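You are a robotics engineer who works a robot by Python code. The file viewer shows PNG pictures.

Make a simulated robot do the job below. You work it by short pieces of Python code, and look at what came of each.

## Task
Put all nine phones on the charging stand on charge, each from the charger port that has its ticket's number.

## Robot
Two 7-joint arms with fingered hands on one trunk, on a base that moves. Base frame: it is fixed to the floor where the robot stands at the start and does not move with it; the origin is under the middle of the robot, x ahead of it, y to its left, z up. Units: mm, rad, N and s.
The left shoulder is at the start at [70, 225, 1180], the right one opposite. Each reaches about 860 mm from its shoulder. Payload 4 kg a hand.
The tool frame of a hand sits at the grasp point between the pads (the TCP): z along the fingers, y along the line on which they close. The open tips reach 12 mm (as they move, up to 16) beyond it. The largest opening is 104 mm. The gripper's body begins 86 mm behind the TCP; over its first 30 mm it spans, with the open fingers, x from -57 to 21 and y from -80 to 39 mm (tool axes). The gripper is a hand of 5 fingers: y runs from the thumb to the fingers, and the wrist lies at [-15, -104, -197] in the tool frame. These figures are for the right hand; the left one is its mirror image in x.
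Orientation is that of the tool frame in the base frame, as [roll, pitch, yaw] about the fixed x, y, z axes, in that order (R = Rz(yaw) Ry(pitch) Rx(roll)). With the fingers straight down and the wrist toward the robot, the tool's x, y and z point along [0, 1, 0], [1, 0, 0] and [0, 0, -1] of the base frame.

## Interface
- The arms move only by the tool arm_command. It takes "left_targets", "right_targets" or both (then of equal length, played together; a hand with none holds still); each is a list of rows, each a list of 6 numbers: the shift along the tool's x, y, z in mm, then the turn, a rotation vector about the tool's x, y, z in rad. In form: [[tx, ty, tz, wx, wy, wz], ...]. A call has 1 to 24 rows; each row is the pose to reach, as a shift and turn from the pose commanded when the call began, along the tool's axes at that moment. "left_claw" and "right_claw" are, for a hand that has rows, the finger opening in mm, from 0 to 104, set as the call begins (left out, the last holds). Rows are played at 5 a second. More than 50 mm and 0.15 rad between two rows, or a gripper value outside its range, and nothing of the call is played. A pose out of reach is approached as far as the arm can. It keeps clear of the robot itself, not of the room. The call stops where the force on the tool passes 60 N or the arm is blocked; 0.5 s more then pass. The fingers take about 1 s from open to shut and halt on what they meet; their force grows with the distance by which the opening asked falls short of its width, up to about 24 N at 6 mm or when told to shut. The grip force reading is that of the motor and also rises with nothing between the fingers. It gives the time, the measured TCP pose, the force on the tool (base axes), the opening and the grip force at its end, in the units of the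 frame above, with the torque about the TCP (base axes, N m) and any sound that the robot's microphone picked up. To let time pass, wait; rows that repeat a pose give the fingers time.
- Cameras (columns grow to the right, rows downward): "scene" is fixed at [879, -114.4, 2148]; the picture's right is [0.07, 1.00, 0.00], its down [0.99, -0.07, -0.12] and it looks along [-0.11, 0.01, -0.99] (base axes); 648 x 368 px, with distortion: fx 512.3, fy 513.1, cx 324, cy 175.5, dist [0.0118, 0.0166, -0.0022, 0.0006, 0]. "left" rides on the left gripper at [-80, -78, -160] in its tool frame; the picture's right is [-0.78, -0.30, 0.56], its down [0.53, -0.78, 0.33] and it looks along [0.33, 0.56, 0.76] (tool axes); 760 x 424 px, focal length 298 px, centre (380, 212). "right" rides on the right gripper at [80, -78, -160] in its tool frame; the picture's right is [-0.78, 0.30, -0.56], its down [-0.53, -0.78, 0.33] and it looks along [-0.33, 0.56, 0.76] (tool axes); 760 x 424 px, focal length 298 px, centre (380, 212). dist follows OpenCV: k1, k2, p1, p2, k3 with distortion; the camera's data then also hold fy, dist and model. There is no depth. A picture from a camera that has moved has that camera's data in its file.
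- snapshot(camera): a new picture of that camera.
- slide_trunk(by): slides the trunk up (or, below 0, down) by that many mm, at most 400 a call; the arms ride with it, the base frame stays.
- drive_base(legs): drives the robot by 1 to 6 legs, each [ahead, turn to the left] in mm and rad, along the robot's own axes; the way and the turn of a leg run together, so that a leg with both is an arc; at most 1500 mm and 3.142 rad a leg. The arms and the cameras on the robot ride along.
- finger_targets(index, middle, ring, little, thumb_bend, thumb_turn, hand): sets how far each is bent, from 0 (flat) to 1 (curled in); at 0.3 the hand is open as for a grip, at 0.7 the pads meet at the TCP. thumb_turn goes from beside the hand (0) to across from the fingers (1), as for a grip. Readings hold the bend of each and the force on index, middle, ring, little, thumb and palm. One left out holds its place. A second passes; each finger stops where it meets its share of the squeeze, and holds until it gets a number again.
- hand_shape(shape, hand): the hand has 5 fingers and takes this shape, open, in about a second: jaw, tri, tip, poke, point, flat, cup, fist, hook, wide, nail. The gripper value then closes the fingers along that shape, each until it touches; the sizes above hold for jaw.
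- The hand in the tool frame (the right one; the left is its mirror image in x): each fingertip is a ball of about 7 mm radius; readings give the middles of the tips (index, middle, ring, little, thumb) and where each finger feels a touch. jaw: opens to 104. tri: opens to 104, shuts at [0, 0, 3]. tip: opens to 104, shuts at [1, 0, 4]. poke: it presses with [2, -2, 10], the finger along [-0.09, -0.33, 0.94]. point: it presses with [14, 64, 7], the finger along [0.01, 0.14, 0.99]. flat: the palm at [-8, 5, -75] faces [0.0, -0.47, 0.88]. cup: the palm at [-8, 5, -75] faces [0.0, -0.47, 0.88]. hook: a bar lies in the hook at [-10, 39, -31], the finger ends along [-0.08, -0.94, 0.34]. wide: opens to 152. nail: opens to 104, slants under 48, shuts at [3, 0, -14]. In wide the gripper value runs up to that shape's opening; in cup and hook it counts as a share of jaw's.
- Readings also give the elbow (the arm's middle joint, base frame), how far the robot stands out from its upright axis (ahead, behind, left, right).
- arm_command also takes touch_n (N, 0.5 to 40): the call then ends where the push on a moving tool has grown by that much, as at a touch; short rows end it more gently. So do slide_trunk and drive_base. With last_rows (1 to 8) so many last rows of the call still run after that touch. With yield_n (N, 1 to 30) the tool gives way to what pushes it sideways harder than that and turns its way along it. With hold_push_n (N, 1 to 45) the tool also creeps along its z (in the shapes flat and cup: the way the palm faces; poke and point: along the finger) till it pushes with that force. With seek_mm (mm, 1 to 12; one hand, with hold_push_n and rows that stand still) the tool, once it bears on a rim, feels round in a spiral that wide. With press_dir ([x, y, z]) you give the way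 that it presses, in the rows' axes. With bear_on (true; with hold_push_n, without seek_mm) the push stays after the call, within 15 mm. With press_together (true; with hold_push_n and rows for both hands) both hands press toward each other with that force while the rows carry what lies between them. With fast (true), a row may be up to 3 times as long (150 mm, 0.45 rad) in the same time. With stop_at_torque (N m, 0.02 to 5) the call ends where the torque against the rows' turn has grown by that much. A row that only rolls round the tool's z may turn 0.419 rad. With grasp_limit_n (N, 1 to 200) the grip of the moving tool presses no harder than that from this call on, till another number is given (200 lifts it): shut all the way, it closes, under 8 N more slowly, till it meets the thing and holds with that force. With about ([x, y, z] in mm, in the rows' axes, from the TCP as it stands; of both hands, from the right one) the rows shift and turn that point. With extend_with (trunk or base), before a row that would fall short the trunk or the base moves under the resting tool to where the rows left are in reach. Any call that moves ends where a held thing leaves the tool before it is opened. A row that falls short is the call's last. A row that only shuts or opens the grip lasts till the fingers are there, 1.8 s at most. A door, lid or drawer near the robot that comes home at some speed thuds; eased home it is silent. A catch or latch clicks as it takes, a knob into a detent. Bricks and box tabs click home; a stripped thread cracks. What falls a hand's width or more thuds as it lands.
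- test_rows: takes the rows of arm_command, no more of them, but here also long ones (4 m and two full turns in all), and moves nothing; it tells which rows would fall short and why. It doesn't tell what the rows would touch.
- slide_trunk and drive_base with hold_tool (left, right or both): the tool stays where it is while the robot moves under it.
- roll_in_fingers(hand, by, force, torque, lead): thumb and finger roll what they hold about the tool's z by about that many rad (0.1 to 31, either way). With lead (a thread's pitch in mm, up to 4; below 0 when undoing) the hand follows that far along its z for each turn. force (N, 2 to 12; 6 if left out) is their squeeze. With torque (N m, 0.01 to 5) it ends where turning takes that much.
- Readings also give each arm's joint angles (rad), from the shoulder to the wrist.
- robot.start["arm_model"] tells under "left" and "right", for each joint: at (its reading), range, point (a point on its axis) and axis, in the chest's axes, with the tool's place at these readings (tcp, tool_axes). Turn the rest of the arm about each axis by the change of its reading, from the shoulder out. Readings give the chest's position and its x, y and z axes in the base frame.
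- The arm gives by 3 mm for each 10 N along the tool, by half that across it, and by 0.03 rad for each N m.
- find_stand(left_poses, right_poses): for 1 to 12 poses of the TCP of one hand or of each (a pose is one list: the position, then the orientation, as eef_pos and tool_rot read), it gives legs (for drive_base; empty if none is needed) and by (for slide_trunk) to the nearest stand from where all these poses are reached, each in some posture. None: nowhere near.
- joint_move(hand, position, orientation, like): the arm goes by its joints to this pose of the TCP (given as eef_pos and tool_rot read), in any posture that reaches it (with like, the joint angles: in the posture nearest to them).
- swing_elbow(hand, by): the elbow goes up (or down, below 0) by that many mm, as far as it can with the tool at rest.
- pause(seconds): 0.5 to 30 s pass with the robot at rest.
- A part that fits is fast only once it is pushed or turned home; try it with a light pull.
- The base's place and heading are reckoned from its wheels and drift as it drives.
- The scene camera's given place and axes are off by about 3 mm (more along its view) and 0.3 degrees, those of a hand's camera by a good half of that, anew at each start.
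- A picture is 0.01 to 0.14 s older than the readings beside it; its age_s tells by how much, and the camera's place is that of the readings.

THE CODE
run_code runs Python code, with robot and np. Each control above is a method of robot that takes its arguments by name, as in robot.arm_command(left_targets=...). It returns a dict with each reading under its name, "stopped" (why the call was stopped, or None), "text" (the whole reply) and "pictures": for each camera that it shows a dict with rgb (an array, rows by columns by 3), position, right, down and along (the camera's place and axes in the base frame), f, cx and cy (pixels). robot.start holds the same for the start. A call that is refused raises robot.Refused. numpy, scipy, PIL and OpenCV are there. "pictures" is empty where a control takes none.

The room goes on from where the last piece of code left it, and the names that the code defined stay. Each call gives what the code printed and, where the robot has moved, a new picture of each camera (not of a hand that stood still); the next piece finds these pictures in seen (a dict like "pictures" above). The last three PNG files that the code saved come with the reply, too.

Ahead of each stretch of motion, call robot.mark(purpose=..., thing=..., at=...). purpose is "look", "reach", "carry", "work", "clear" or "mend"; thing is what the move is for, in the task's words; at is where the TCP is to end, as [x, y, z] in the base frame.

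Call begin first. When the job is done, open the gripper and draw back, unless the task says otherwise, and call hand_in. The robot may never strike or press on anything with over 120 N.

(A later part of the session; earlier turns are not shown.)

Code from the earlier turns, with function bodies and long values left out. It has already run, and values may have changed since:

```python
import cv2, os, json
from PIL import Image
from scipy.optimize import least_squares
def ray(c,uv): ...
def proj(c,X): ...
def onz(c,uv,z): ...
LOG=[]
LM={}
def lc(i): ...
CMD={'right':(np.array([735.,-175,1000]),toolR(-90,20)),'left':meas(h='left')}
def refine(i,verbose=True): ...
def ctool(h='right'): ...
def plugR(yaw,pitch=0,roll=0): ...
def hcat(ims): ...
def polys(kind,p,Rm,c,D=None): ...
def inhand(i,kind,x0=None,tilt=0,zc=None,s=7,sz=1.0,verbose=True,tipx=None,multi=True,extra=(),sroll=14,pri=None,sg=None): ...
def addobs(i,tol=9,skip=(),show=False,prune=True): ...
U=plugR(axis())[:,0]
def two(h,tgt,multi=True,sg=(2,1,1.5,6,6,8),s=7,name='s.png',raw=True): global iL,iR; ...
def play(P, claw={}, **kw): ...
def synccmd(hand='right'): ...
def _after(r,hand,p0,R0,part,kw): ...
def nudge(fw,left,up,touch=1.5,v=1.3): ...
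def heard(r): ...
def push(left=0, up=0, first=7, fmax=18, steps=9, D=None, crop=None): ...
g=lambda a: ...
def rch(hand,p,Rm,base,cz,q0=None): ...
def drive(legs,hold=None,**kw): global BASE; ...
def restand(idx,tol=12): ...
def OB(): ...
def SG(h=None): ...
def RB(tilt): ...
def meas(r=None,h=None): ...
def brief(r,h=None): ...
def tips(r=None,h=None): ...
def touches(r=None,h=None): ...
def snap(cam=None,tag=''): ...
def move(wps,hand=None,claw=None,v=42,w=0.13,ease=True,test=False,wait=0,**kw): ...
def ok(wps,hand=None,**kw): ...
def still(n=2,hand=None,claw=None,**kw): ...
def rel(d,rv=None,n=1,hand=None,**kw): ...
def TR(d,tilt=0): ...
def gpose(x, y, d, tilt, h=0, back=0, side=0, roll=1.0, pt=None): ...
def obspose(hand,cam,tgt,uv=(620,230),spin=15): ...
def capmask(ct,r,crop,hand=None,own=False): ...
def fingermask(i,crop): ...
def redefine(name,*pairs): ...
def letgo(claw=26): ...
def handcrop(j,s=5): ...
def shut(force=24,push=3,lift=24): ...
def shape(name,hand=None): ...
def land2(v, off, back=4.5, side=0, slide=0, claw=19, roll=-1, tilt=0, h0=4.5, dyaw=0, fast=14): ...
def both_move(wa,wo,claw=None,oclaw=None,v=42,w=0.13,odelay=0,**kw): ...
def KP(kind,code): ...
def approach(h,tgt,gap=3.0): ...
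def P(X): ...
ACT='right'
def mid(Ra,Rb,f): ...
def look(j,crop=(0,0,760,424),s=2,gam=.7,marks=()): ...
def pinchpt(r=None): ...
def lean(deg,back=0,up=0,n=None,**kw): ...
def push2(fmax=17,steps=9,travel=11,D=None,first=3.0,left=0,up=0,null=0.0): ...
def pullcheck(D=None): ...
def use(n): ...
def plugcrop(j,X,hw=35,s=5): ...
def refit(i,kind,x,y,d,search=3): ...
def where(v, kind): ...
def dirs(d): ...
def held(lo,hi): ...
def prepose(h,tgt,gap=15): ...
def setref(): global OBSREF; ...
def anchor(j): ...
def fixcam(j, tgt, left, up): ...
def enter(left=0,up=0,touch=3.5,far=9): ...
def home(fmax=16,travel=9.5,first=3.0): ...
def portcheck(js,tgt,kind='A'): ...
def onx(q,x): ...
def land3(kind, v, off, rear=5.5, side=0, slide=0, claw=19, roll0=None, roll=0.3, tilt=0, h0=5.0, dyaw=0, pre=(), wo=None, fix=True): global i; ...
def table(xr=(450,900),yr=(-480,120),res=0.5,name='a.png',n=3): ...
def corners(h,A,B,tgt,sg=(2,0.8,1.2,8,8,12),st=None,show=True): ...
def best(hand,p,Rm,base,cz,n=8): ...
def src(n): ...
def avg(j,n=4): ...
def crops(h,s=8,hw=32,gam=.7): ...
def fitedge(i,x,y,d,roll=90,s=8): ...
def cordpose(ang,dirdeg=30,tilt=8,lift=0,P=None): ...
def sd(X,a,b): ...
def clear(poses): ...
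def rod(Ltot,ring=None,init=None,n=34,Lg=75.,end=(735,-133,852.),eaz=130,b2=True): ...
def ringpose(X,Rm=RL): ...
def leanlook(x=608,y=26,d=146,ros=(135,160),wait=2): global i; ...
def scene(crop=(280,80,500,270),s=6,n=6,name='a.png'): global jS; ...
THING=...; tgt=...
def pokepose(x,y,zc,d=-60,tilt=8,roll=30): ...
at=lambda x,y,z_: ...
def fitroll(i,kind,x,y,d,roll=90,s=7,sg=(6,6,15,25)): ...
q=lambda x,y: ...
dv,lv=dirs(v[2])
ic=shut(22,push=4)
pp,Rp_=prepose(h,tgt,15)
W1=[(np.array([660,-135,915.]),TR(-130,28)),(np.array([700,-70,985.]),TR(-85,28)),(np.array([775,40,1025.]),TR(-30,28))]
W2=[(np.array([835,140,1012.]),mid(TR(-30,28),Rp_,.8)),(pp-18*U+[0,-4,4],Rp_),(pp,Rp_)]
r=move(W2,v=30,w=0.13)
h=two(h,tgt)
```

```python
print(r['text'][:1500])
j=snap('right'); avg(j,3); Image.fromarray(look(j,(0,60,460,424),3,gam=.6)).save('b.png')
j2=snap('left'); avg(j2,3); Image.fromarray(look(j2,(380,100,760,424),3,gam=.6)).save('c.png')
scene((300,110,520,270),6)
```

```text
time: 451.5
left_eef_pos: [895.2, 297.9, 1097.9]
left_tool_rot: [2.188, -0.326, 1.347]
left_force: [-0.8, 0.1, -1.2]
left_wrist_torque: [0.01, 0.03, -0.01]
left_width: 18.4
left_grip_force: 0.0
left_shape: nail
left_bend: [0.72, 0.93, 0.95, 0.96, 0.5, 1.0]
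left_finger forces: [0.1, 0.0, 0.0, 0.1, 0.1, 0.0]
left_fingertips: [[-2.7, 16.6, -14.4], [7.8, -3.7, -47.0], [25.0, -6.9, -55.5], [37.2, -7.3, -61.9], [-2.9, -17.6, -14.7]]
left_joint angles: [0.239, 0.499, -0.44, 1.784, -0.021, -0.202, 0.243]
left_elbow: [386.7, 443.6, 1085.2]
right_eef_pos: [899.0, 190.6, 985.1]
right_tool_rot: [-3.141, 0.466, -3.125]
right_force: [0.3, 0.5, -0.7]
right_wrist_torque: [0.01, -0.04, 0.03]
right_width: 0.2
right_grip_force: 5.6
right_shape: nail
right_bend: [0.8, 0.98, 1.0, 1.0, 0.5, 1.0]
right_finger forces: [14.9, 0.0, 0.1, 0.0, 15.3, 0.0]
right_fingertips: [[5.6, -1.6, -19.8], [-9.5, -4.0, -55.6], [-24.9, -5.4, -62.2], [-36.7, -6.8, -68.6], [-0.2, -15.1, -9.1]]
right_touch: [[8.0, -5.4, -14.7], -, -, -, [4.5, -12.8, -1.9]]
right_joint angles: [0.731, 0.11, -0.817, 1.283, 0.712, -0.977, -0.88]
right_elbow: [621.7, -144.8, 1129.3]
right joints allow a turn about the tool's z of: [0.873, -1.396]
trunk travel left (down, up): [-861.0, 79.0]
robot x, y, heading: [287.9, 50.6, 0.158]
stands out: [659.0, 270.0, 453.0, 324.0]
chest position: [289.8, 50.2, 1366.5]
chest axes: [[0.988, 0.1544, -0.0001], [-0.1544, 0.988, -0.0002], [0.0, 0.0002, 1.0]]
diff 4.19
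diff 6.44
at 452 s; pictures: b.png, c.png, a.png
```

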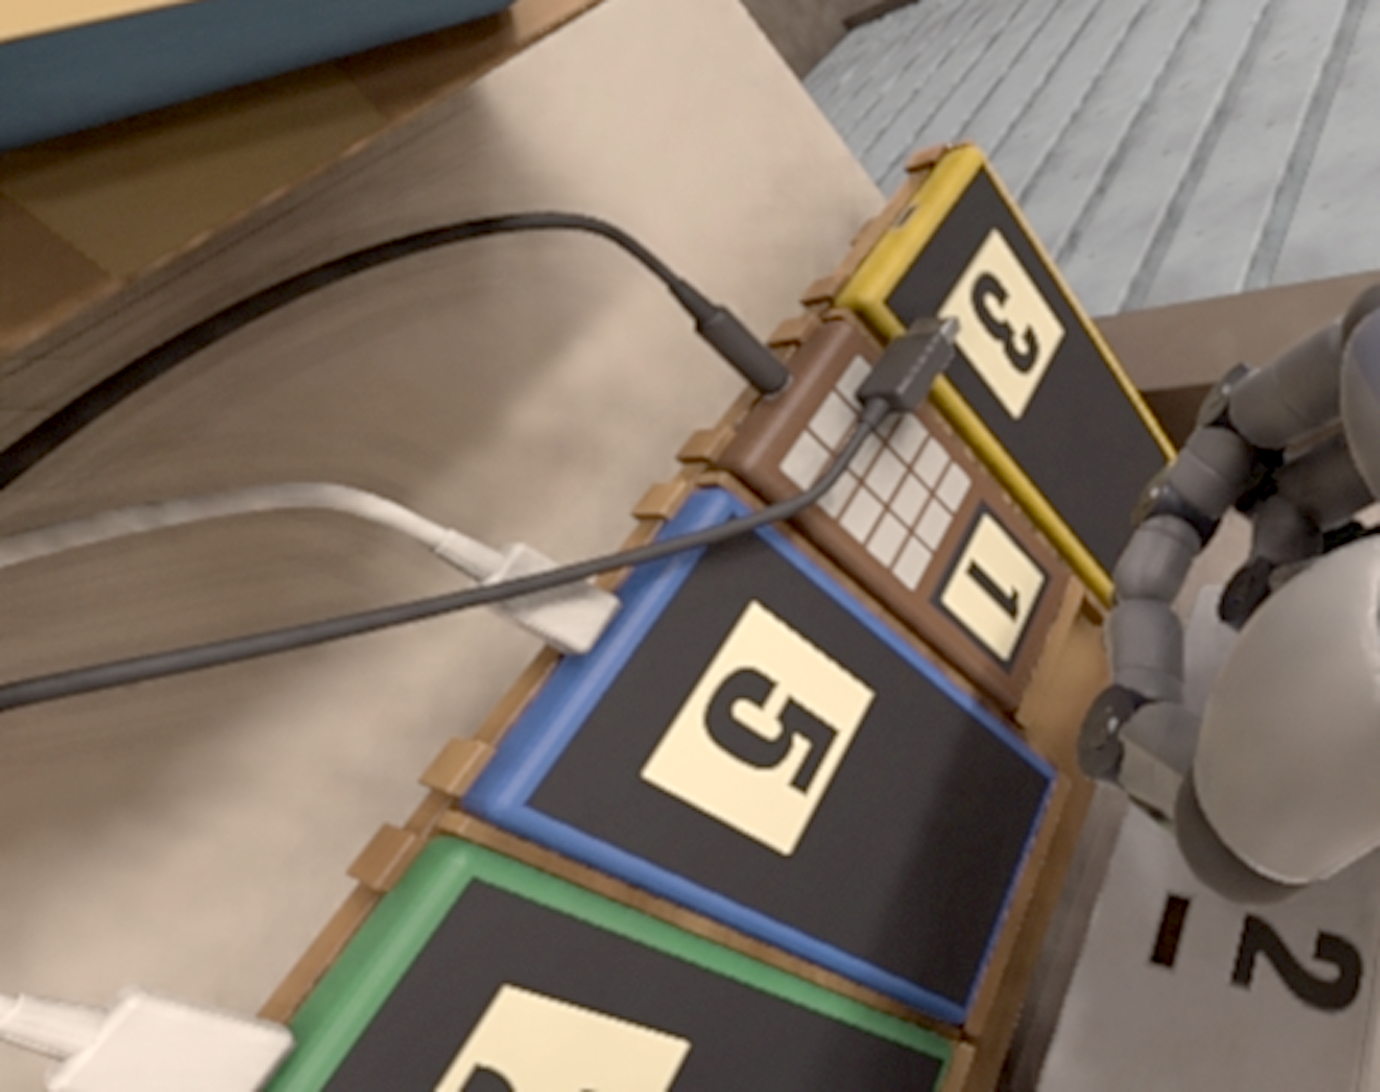

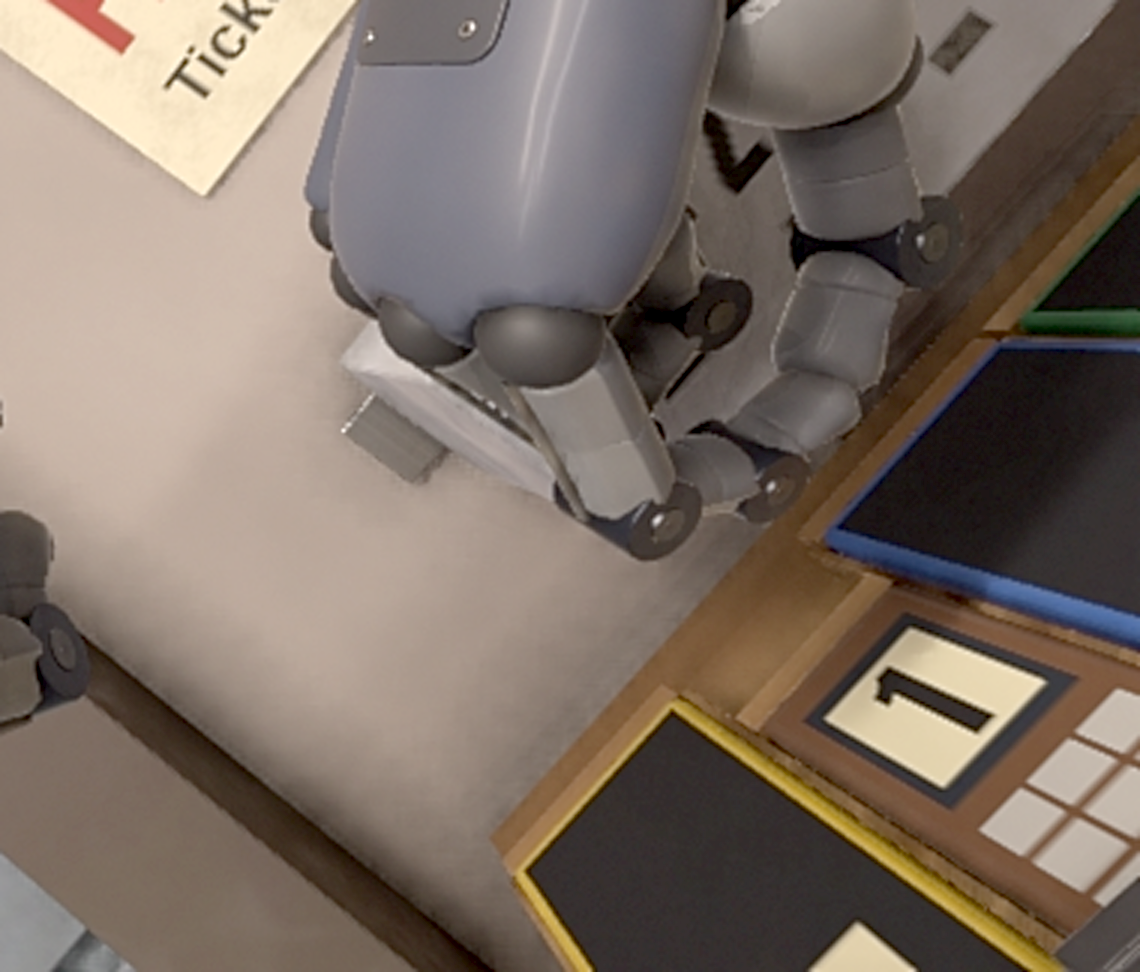

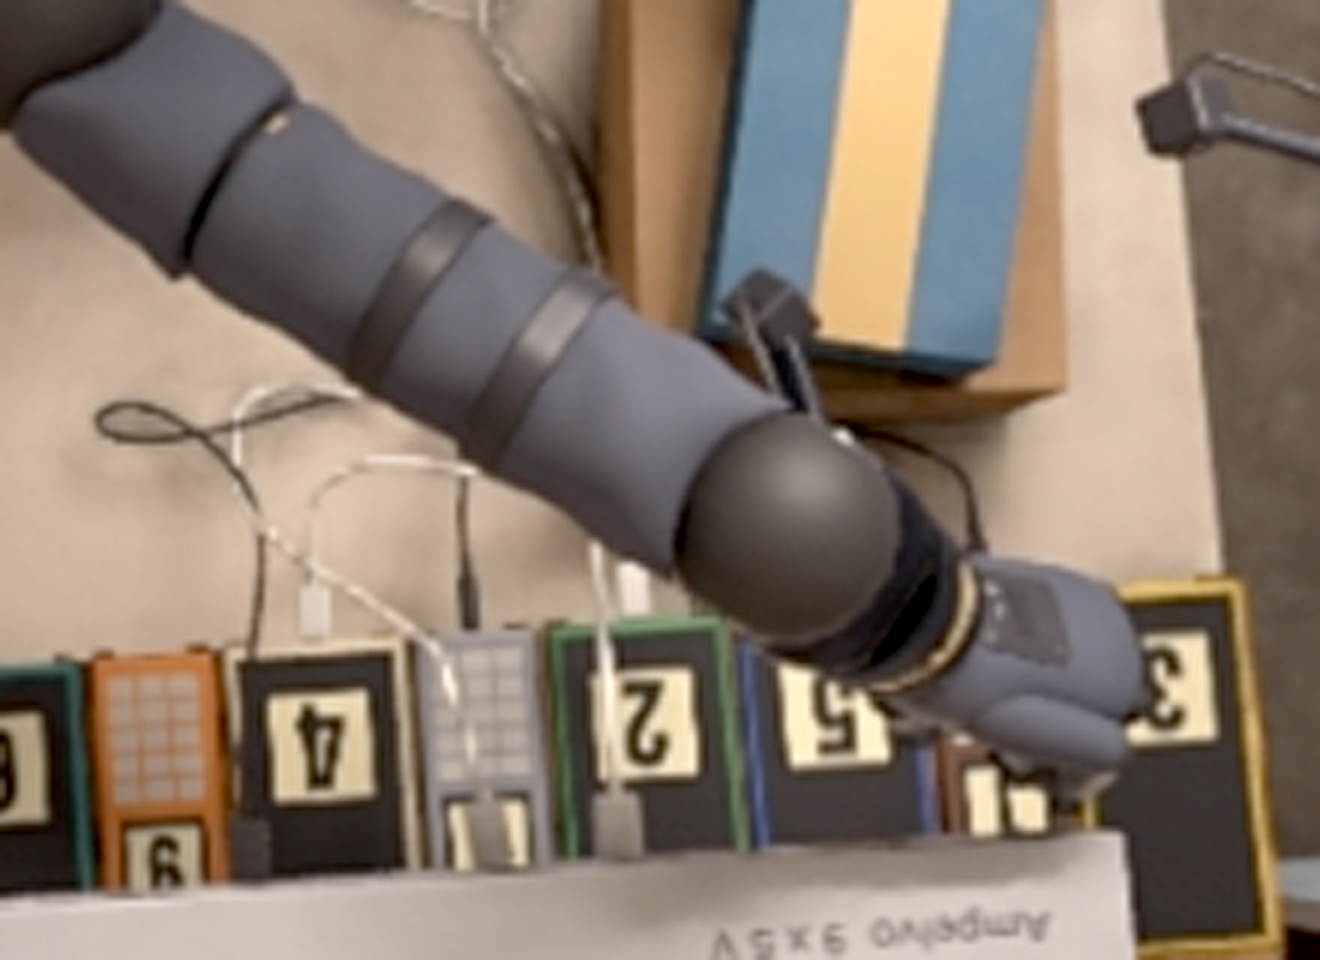

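```python
addobs(j); refine(j); anchor(j2)
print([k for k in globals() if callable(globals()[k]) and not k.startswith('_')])
a=look(j,(260,150,340,230),8,gam=.6); b=look(j2,(680,344,760,424),8,gam=.6)
Image.fromarray(hcat([a,b])).save('s.png')
print({k:LM[k].round(1) for k in LM})
```

```text
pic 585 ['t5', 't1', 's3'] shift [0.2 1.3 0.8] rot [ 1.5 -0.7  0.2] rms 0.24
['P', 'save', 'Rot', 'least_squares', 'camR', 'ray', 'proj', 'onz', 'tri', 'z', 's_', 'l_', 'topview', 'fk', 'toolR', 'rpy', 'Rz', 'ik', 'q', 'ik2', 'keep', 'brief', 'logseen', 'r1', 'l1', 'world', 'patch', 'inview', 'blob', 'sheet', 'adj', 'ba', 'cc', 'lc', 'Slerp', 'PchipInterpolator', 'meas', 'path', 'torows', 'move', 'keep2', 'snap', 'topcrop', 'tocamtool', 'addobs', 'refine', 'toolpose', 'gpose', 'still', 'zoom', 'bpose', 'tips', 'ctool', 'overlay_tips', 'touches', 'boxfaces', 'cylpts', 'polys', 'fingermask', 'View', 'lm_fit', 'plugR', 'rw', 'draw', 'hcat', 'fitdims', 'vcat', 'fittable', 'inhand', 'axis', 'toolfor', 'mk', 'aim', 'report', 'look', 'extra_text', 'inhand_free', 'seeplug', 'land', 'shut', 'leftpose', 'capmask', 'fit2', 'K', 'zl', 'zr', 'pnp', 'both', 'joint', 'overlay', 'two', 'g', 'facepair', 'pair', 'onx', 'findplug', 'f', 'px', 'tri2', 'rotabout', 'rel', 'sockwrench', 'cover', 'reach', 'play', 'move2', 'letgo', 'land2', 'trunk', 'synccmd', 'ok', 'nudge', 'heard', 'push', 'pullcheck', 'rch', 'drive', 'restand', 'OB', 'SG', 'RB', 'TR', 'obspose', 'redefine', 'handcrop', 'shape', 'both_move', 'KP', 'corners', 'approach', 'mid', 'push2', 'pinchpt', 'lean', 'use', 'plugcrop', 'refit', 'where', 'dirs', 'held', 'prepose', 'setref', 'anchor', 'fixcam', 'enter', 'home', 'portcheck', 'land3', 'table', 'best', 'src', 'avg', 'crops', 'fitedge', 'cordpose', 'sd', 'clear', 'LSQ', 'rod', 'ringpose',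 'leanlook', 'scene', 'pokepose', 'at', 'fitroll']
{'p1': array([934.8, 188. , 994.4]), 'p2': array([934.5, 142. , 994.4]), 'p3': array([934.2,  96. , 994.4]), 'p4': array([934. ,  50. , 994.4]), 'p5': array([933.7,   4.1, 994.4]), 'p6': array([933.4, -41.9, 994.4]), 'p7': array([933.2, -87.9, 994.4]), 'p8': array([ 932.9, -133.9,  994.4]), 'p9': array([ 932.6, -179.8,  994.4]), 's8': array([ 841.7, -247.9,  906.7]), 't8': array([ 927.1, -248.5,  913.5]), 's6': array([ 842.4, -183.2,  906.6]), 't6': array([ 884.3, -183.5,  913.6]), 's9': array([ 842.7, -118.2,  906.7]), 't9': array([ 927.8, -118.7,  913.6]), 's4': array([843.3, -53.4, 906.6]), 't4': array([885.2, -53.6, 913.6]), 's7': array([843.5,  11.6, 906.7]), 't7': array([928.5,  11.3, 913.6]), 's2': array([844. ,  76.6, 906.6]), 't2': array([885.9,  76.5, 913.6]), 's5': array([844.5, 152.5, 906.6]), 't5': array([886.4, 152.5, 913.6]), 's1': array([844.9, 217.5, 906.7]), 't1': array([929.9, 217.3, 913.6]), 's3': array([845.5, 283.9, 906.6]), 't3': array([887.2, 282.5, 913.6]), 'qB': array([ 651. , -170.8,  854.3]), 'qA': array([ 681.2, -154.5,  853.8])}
at 452 s; pictures: s.png
```

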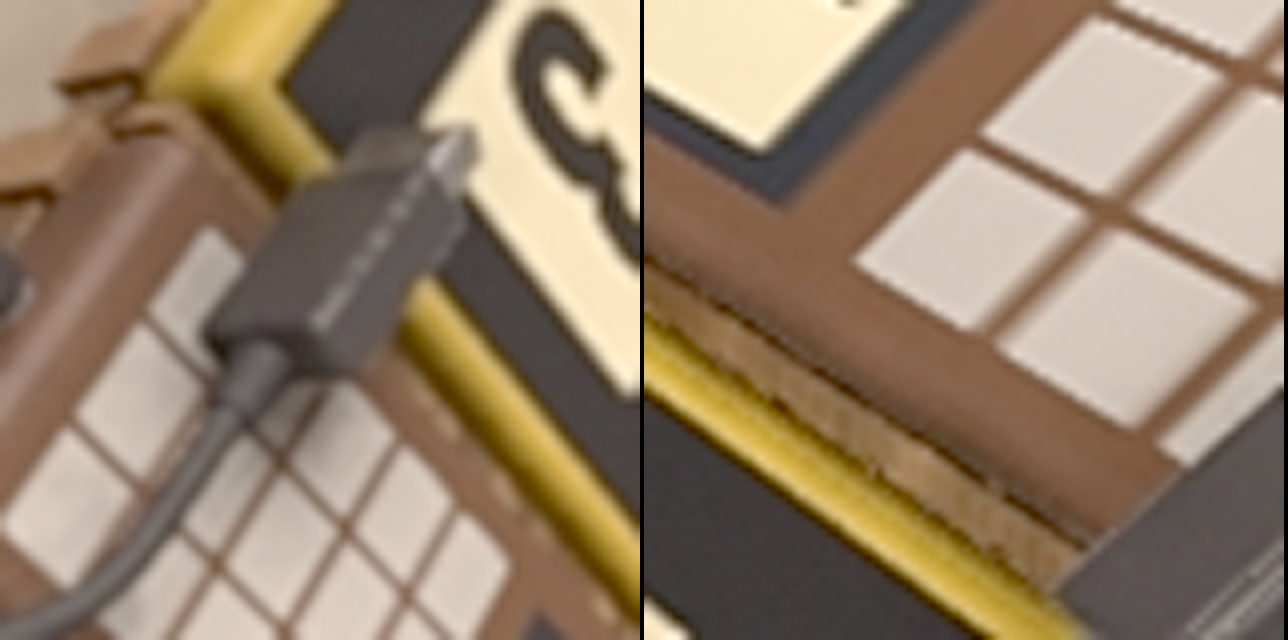

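```python
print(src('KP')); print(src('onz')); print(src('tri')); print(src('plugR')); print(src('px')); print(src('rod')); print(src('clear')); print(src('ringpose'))
c=lc(j); print(c['position'], lc(j2)['position'])
u=np.array([260,150])+np.array([330,260])/8-.5
for zz in (915,920,930,940,960): 
    X=onz(c,*u,zz) if onz.__code__.co_argcount==4 else onz(c,u,zz); print(zz,X.round(1),round((X-c['position'])@c['along']),proj(lc(j2),X).round())
```

```text
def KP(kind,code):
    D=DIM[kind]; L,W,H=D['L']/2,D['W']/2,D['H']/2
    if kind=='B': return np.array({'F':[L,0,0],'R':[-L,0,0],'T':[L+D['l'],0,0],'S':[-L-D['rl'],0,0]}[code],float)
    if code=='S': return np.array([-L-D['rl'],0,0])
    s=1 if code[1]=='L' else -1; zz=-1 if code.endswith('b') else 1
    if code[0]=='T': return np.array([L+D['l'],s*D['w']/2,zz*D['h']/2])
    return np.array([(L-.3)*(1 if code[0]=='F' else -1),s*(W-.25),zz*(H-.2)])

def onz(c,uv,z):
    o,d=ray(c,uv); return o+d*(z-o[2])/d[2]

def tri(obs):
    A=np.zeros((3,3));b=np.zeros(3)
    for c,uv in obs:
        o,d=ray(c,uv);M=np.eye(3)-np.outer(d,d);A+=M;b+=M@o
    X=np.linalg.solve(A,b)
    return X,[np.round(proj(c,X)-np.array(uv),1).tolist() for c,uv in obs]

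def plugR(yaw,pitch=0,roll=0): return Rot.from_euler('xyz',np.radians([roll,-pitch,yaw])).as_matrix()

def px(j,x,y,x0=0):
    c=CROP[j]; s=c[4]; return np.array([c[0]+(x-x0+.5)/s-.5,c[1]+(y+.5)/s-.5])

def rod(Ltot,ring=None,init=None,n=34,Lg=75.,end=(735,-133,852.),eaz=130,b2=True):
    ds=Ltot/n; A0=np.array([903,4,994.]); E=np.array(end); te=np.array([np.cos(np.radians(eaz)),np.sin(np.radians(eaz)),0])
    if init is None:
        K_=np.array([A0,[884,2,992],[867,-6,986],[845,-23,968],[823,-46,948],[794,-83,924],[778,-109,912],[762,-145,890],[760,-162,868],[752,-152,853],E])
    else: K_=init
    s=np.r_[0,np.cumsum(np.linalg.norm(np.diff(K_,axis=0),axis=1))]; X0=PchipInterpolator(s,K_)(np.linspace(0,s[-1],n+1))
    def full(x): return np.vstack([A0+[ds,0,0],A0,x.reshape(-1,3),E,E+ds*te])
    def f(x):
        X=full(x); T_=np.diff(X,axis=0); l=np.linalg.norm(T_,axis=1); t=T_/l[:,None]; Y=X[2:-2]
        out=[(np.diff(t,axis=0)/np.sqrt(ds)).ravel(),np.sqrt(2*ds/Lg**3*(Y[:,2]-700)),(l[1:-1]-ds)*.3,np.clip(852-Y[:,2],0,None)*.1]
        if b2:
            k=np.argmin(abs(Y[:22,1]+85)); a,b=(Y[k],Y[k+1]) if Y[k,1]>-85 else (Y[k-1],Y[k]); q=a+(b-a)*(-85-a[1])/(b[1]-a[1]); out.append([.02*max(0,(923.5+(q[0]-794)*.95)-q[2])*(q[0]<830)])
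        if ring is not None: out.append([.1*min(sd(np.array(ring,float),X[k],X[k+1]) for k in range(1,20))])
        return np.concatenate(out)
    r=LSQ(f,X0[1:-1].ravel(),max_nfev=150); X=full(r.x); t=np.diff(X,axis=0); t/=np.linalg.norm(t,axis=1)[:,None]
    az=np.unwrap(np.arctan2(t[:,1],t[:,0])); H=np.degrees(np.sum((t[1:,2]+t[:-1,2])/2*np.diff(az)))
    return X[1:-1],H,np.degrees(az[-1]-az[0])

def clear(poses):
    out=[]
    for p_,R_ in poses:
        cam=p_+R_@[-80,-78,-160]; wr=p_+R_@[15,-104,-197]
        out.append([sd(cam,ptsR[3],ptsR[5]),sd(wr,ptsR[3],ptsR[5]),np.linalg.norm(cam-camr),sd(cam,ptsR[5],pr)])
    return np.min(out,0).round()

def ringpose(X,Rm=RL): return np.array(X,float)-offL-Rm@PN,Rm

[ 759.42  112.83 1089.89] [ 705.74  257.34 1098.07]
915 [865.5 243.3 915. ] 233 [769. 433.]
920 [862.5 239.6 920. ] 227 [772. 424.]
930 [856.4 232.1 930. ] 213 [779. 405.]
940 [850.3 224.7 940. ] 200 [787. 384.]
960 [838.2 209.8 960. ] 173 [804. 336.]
at 452 s; pictures: none, as the robot has not moved
```

```python
cR,cL_=lc(j),lc(j2)
def zz(x,y,o=(260,150)): return np.array(o)+(np.array([x,y])+.5)/8-.5
# wide visible face taken as 'top' of the model; plug heading away
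obs={'RL':zz(203,333),'RR':zz(318,330),'FL':zz(300,185),'FR':zz(422,163),'RRb':zz(355,375),'FRb':zz(473,203),'S':zz(232,402)}
def f(u):
    Rm=plugR(*u[3:]); return np.concatenate([proj(cR,u[:3]+Rm@KP('A',k))-q for k,q in obs.items()])
for r0 in (-80,-40,0):
    s_=least_squares(f,[862,240,920,80,0,r0]); print(s_.x.round(1),abs(s_.fun).max().round(2))
u=s_.x; ims=[]
for jj,cc_,crop in ((j,cR,(260,150,340,230)),(j2,cL_,(700,364,780,444))):
    crop=(crop[0],crop[1],min(crop[2],760),min(crop[3],424)); im=look(jj,crop,8,gam=.6)
    for n,q in polys('A',u[:3],plugR(*u[3:]),cc_): cv2.polylines(im,[((q-crop[:2]+.5)*8).round().astype(np.int32)],True,(0,255,0),1)
    ims.append(im)
Image.fromarray(hcat(ims)).save('s.png')
```

```text
[866.7 242.7 914.8  86.8  -2.  -87.8] 1.44
[866.7 242.7 914.8  86.8  -2.  -87.8] 1.44
[866.7 242.7 914.8  86.8  -2.  -87.8] 1.44
at 452 s; pictures: s.png
```

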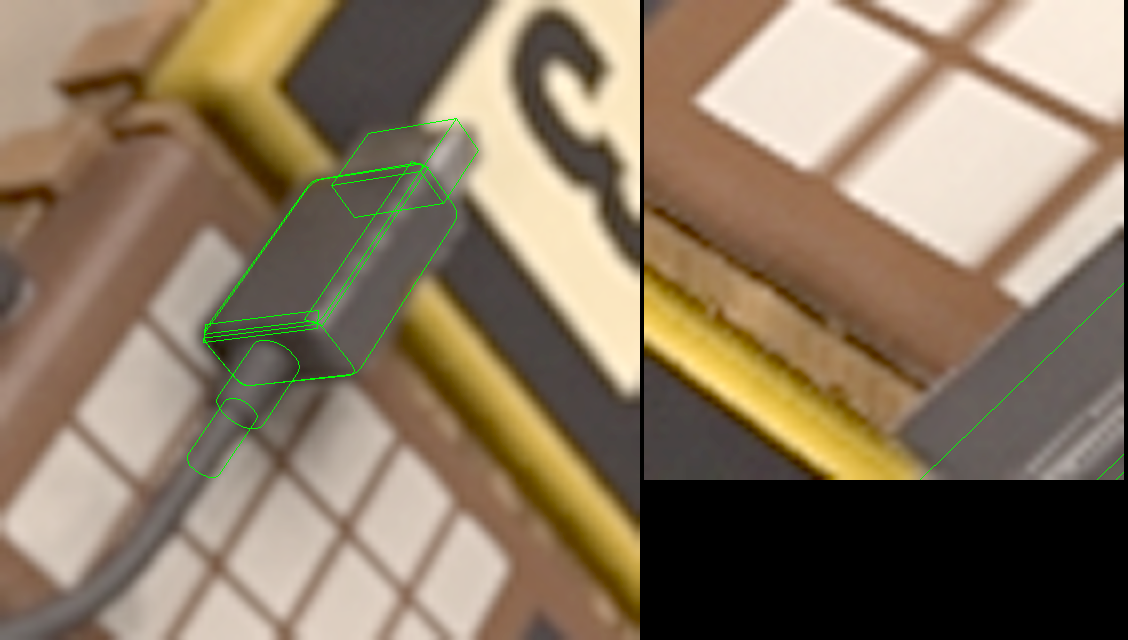

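```python
for k in range(575,len(LOG)):
    e=LOG[k]; print(k,e['cam'],e['r']['time'] if 'r' in e and e['r'] else None,np.round(e['c']['position']))
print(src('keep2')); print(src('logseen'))
Image.fromarray(look(583,(0,100,420,424),3,gam=.6)).save('s.png')
```

```text
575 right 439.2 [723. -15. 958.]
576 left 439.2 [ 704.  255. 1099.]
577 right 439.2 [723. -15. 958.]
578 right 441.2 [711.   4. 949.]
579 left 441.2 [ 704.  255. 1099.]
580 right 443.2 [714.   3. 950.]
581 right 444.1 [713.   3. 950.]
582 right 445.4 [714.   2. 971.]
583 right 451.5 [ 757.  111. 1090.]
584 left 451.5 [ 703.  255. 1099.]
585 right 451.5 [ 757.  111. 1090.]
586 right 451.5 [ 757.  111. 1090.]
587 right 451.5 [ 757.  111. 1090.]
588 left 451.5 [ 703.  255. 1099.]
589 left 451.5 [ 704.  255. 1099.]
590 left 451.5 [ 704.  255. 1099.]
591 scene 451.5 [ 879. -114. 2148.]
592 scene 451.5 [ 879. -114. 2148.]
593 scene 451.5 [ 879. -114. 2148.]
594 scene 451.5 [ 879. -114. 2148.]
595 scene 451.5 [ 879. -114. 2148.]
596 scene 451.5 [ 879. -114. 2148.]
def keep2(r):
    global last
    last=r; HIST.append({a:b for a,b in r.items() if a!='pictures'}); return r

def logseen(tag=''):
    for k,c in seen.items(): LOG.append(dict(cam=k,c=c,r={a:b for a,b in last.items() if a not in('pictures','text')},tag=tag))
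at 452 s; pictures: s.png
```

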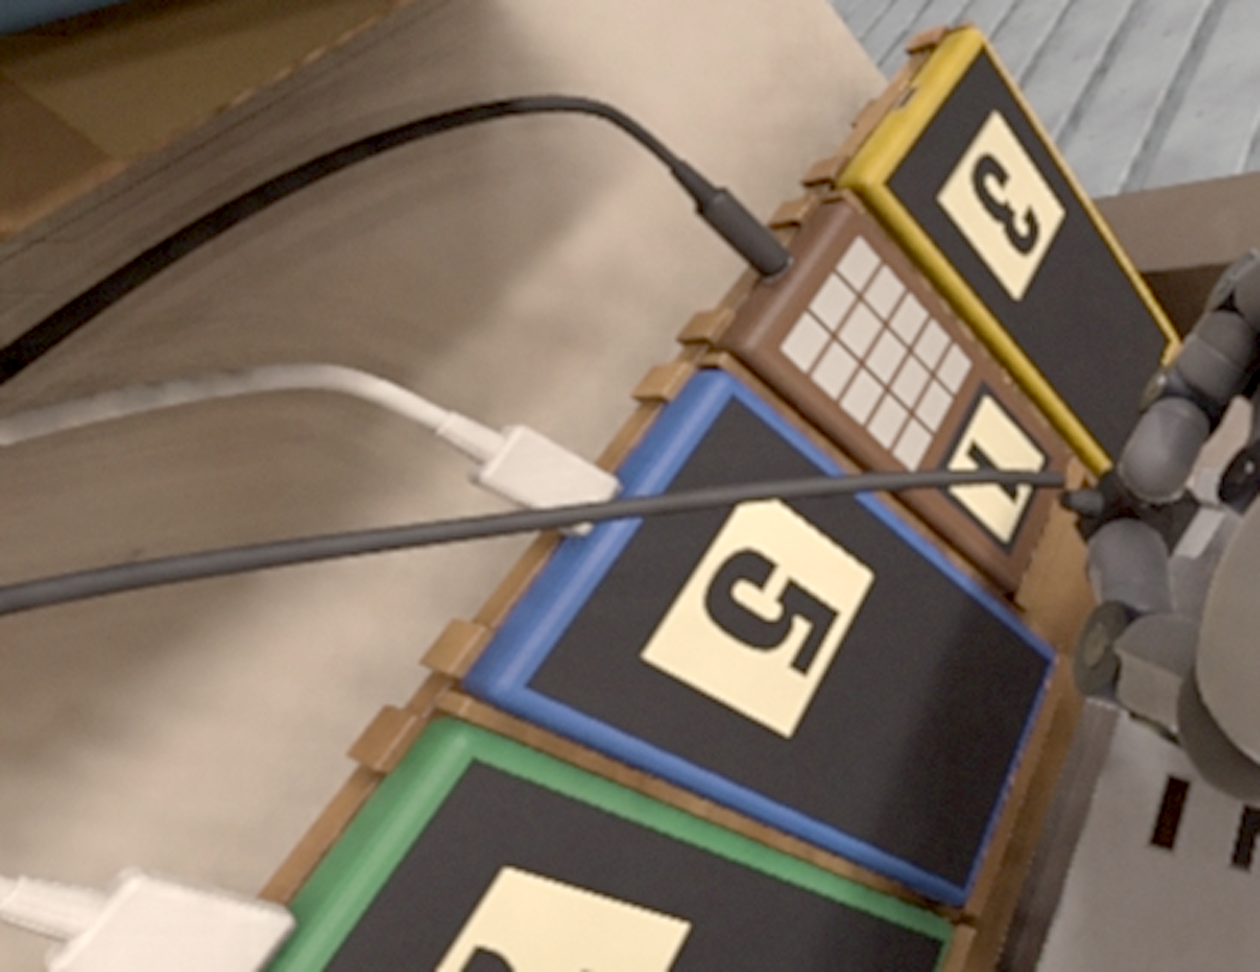

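```python
def camof(p_,R_,hand='right'):
    ct=ctool(hand); return dict(position=p_+R_@ct['position'],right=R_@ct['right'],down=R_@ct['down'],along=R_@ct['along'],f=ct['f'],cx=ct['cx'],cy=ct['cy'])
pts=np.array([[745,60,865],[700,20,855],[790,130,890],[735,-65,852],[862,238,921]])
for P_,d,t in (((775,40,1025),-30,28),((800,40,1010),-20,28),((810,20,1000),-10,20),((800,60,985),-30,28),((820,80,985),-20,30),((780,10,990),-45,20)):
    c=camof(np.array(P_,float),TR(d,t)); print(P_,d,t,c['position'].round(),[proj(c,X).round().astype(int).tolist() for X in pts],round(np.linalg.norm(pts[0]-c['position'])))
```

```text
(775, 40, 1025) -30 28 [ 612.   44. 1128.] [[195, 233], [114, 283], [268, 164], [150, 394], [347, 90]] 295
(800, 40, 1010) -20 28 [ 638.   16. 1113.] [[179, 218], [74, 257], [271, 159], [86, 402], [361, 101]] 273
(810, 20, 1000) -10 20 [ 670.  -34. 1122.] [[211, 196], [115, 214], [298, 155], [98, 356], [386, 115]] 284
(800, 60, 985) -30 28 [ 637.   64. 1088.] [[185, 257], [79, 327], [273, 173], [127, 461], [362, 86]] 248
(820, 80, 985) -20 30 [ 655.   57. 1083.] [[140, 264], [-13, 331], [258, 185], [5, 518], [364, 114]] 236
(780, 10, 990) -45 20 [ 635.   45. 1112.] [[214, 219], [151, 286], [267, 129], [222, 377], [331, 20]] 271
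at 452 s; pictures: none, as the robot has not moved
```

```python
p0,R0=CMD[ACT]
W=[(p0+[-30,-15,10],R0),(np.array([810,55,1005.]),TR(-25,28))]
if ok(W):
    robot.mark(purpose='mend',thing='snagged cord of the cable for phone 1',at=[810,55,1005])
    r=move(W,claw=18,v=36)
    jA=snap(); avg(jA,5); addobs(jA); refine(jA)
    Image.fromarray(look(jA,(0,120,340,400),4,gam=.55)).save('s.png')
```

```text
r t 453.6  pos [810.3, 54.8, 1002.1] F [-0.8, 0.4, -0.4] w 18.5 ff 0.0 0.0
diff 2.21
pic 597 ['p6', 't5', 't1', 's3', 't3'] shift [-0.7  1.9  1.3] rot [ 1.1 -0.5 -1.5] rms 0.2
at 454 s; pictures: scene, right, s.png
```

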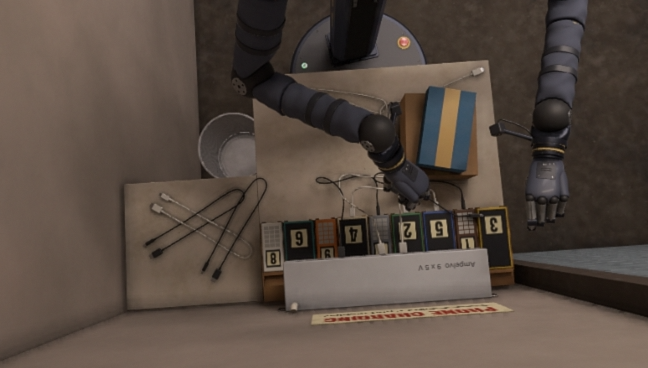

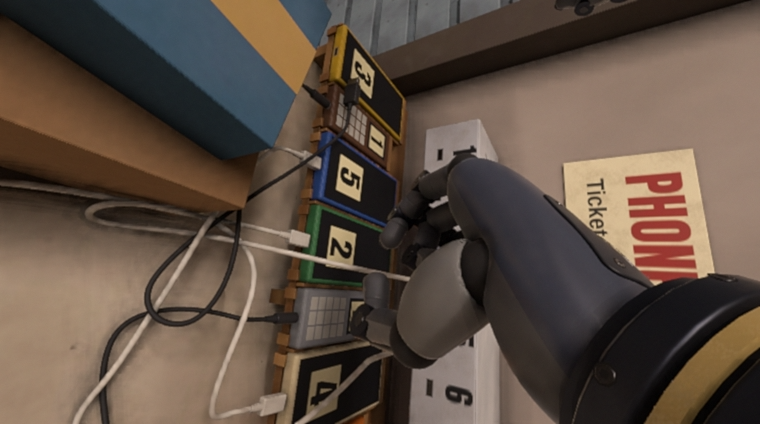

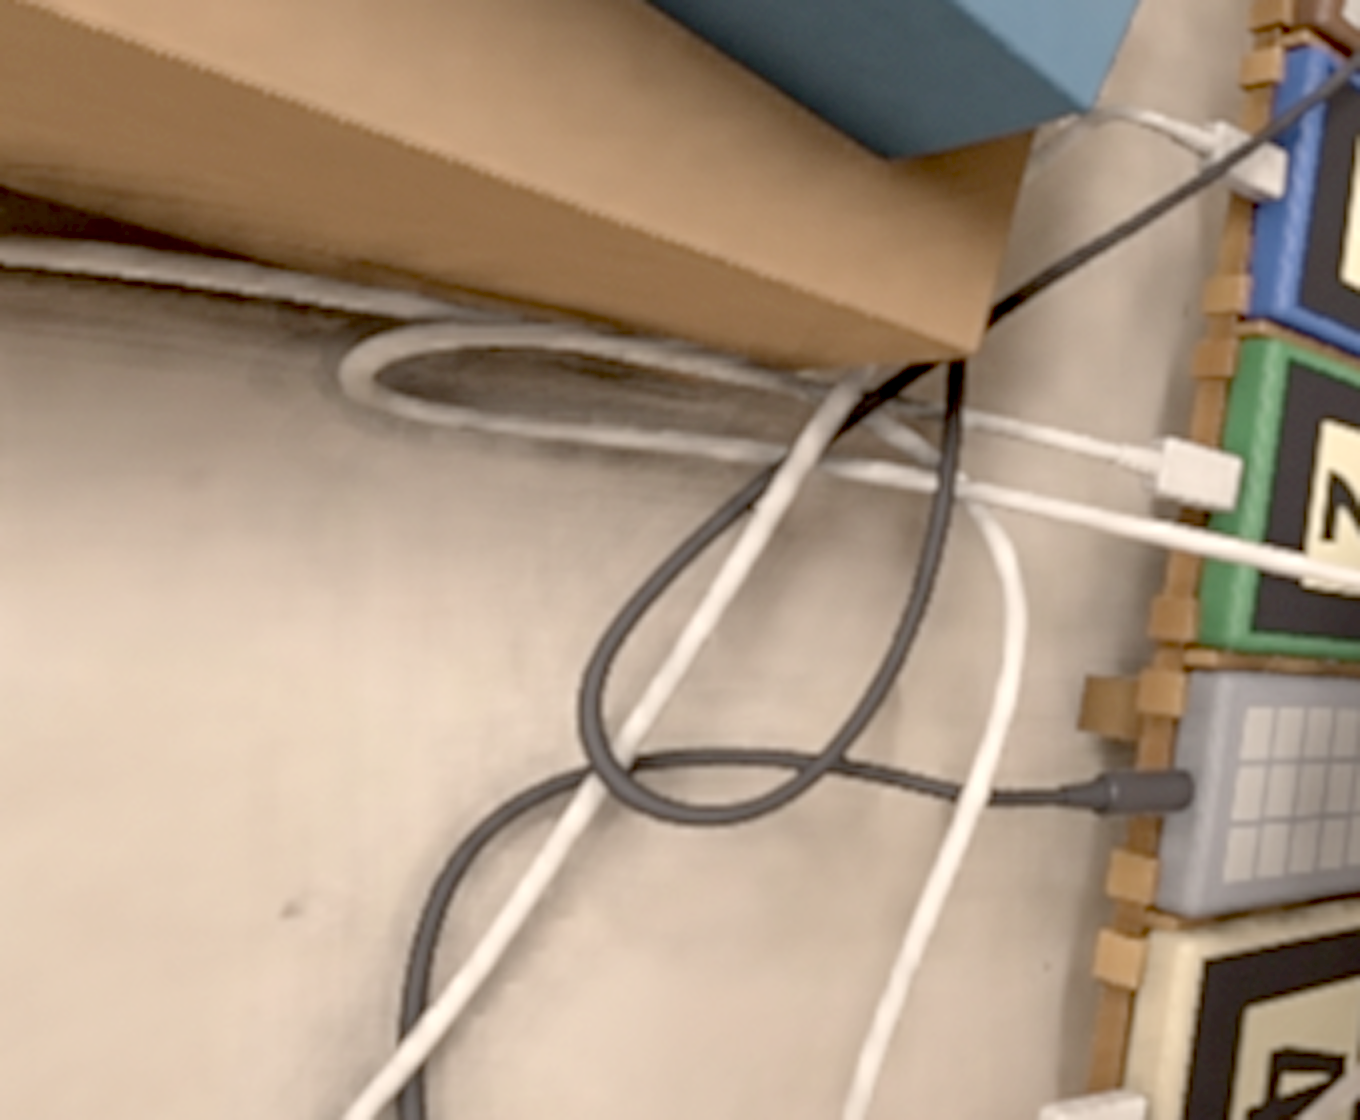

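```python
c583,c585,c597=lc(583),lc(585),lc(jA)
def plane(c,a,b):
    o,d1=ray(c,a); _,d2=ray(c,b); n=np.cross(d1,d2); n/=np.linalg.norm(n); return o,n
o,n=plane(c583,(0,100+600/3),(1060/3,100+478/3))
for X in ([753,82,850],[753,82,900],[753,82,940],[770,80,860],[760,60,860],[740,40,860]): print(X,round((np.array(X)-o)@n,1),proj(c583,np.array(X,float)).round())
o2,n2=plane(c585,(0,60+695/3),(600/3,60+568/3))
P3=[]
for q in ((990,320),(1100,247),(1230,165),(1340,78)):
    oo,d=ray(c597,(q[0]/4,120+q[1]/4)); t=((o2-oo)@n2)/(d@n2); P3.append(oo+t*d); print(q,P3[-1].round(),'to 583 plane',round((P3[-1]-o)@n,1),round(d@n2,2))
for q in ((920,370),(800,450),(680,560),(590,700),(700,815),(850,740),(940,520),(955,360)):
    print(q,[onz(c597,(q[0]/4,120+q[1]/4),z_).round()[:2] for z_ in (852,870,890,910)])
scene((340,130,480,250),9)
```

```text
[753, 82, 850] -6.9 [-230.  306.]
[753, 82, 900] -1.0 [-276.  328.]
[753, 82, 940] 3.7 [-344.  360.]
[770, 80, 860] 5.8 [-164.  335.]
[760, 60, 860] 16.1 [-302.  388.]
[740, 40, 860] 20.5 [-609.  462.]
(990, 320) [770.  95. 918.] to 583 plane 0.9 0.14
(1100, 247) [790. 115. 918.] to 583 plane -3.9 0.13
(1230, 165) [815. 141. 923.] to 583 plane -10.2 0.12
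(1340, 78) [862. 188. 907.] to 583 plane -21.7 0.1
(920, 370) [array([799.,  96.]), array([788.,  93.]), array([776.,  89.]), array([765.,  85.])]
(800, 450) [array([777.,  74.]), array([768.,  72.]), array([758.,  70.]), array([748.,  68.])]
(680, 560) [array([760.,  50.]), array([753.,  50.]), array([744.,  49.]), array([735.,  49.])]
(590, 700) [array([752.,  24.]), array([744.,  26.]), array([736.,  28.]), array([728.,  29.])]
(700, 815) [array([774.,   3.]), array([765.,   6.]), array([756.,  10.]), array([746.,  13.])]
(850, 740) [array([800.,  17.]), array([790.,  19.]), array([778.,  21.]), array([766.,  23.])]
(940, 520) [array([811.,  64.]), array([799.,  63.]), array([786.,  62.]), array([774.,  60.])]
(955, 360) [array([807., 100.]), array([796.,  97.]), array([783.,  92.]), array([771.,  88.])]
at 454 s; pictures: a.png
```

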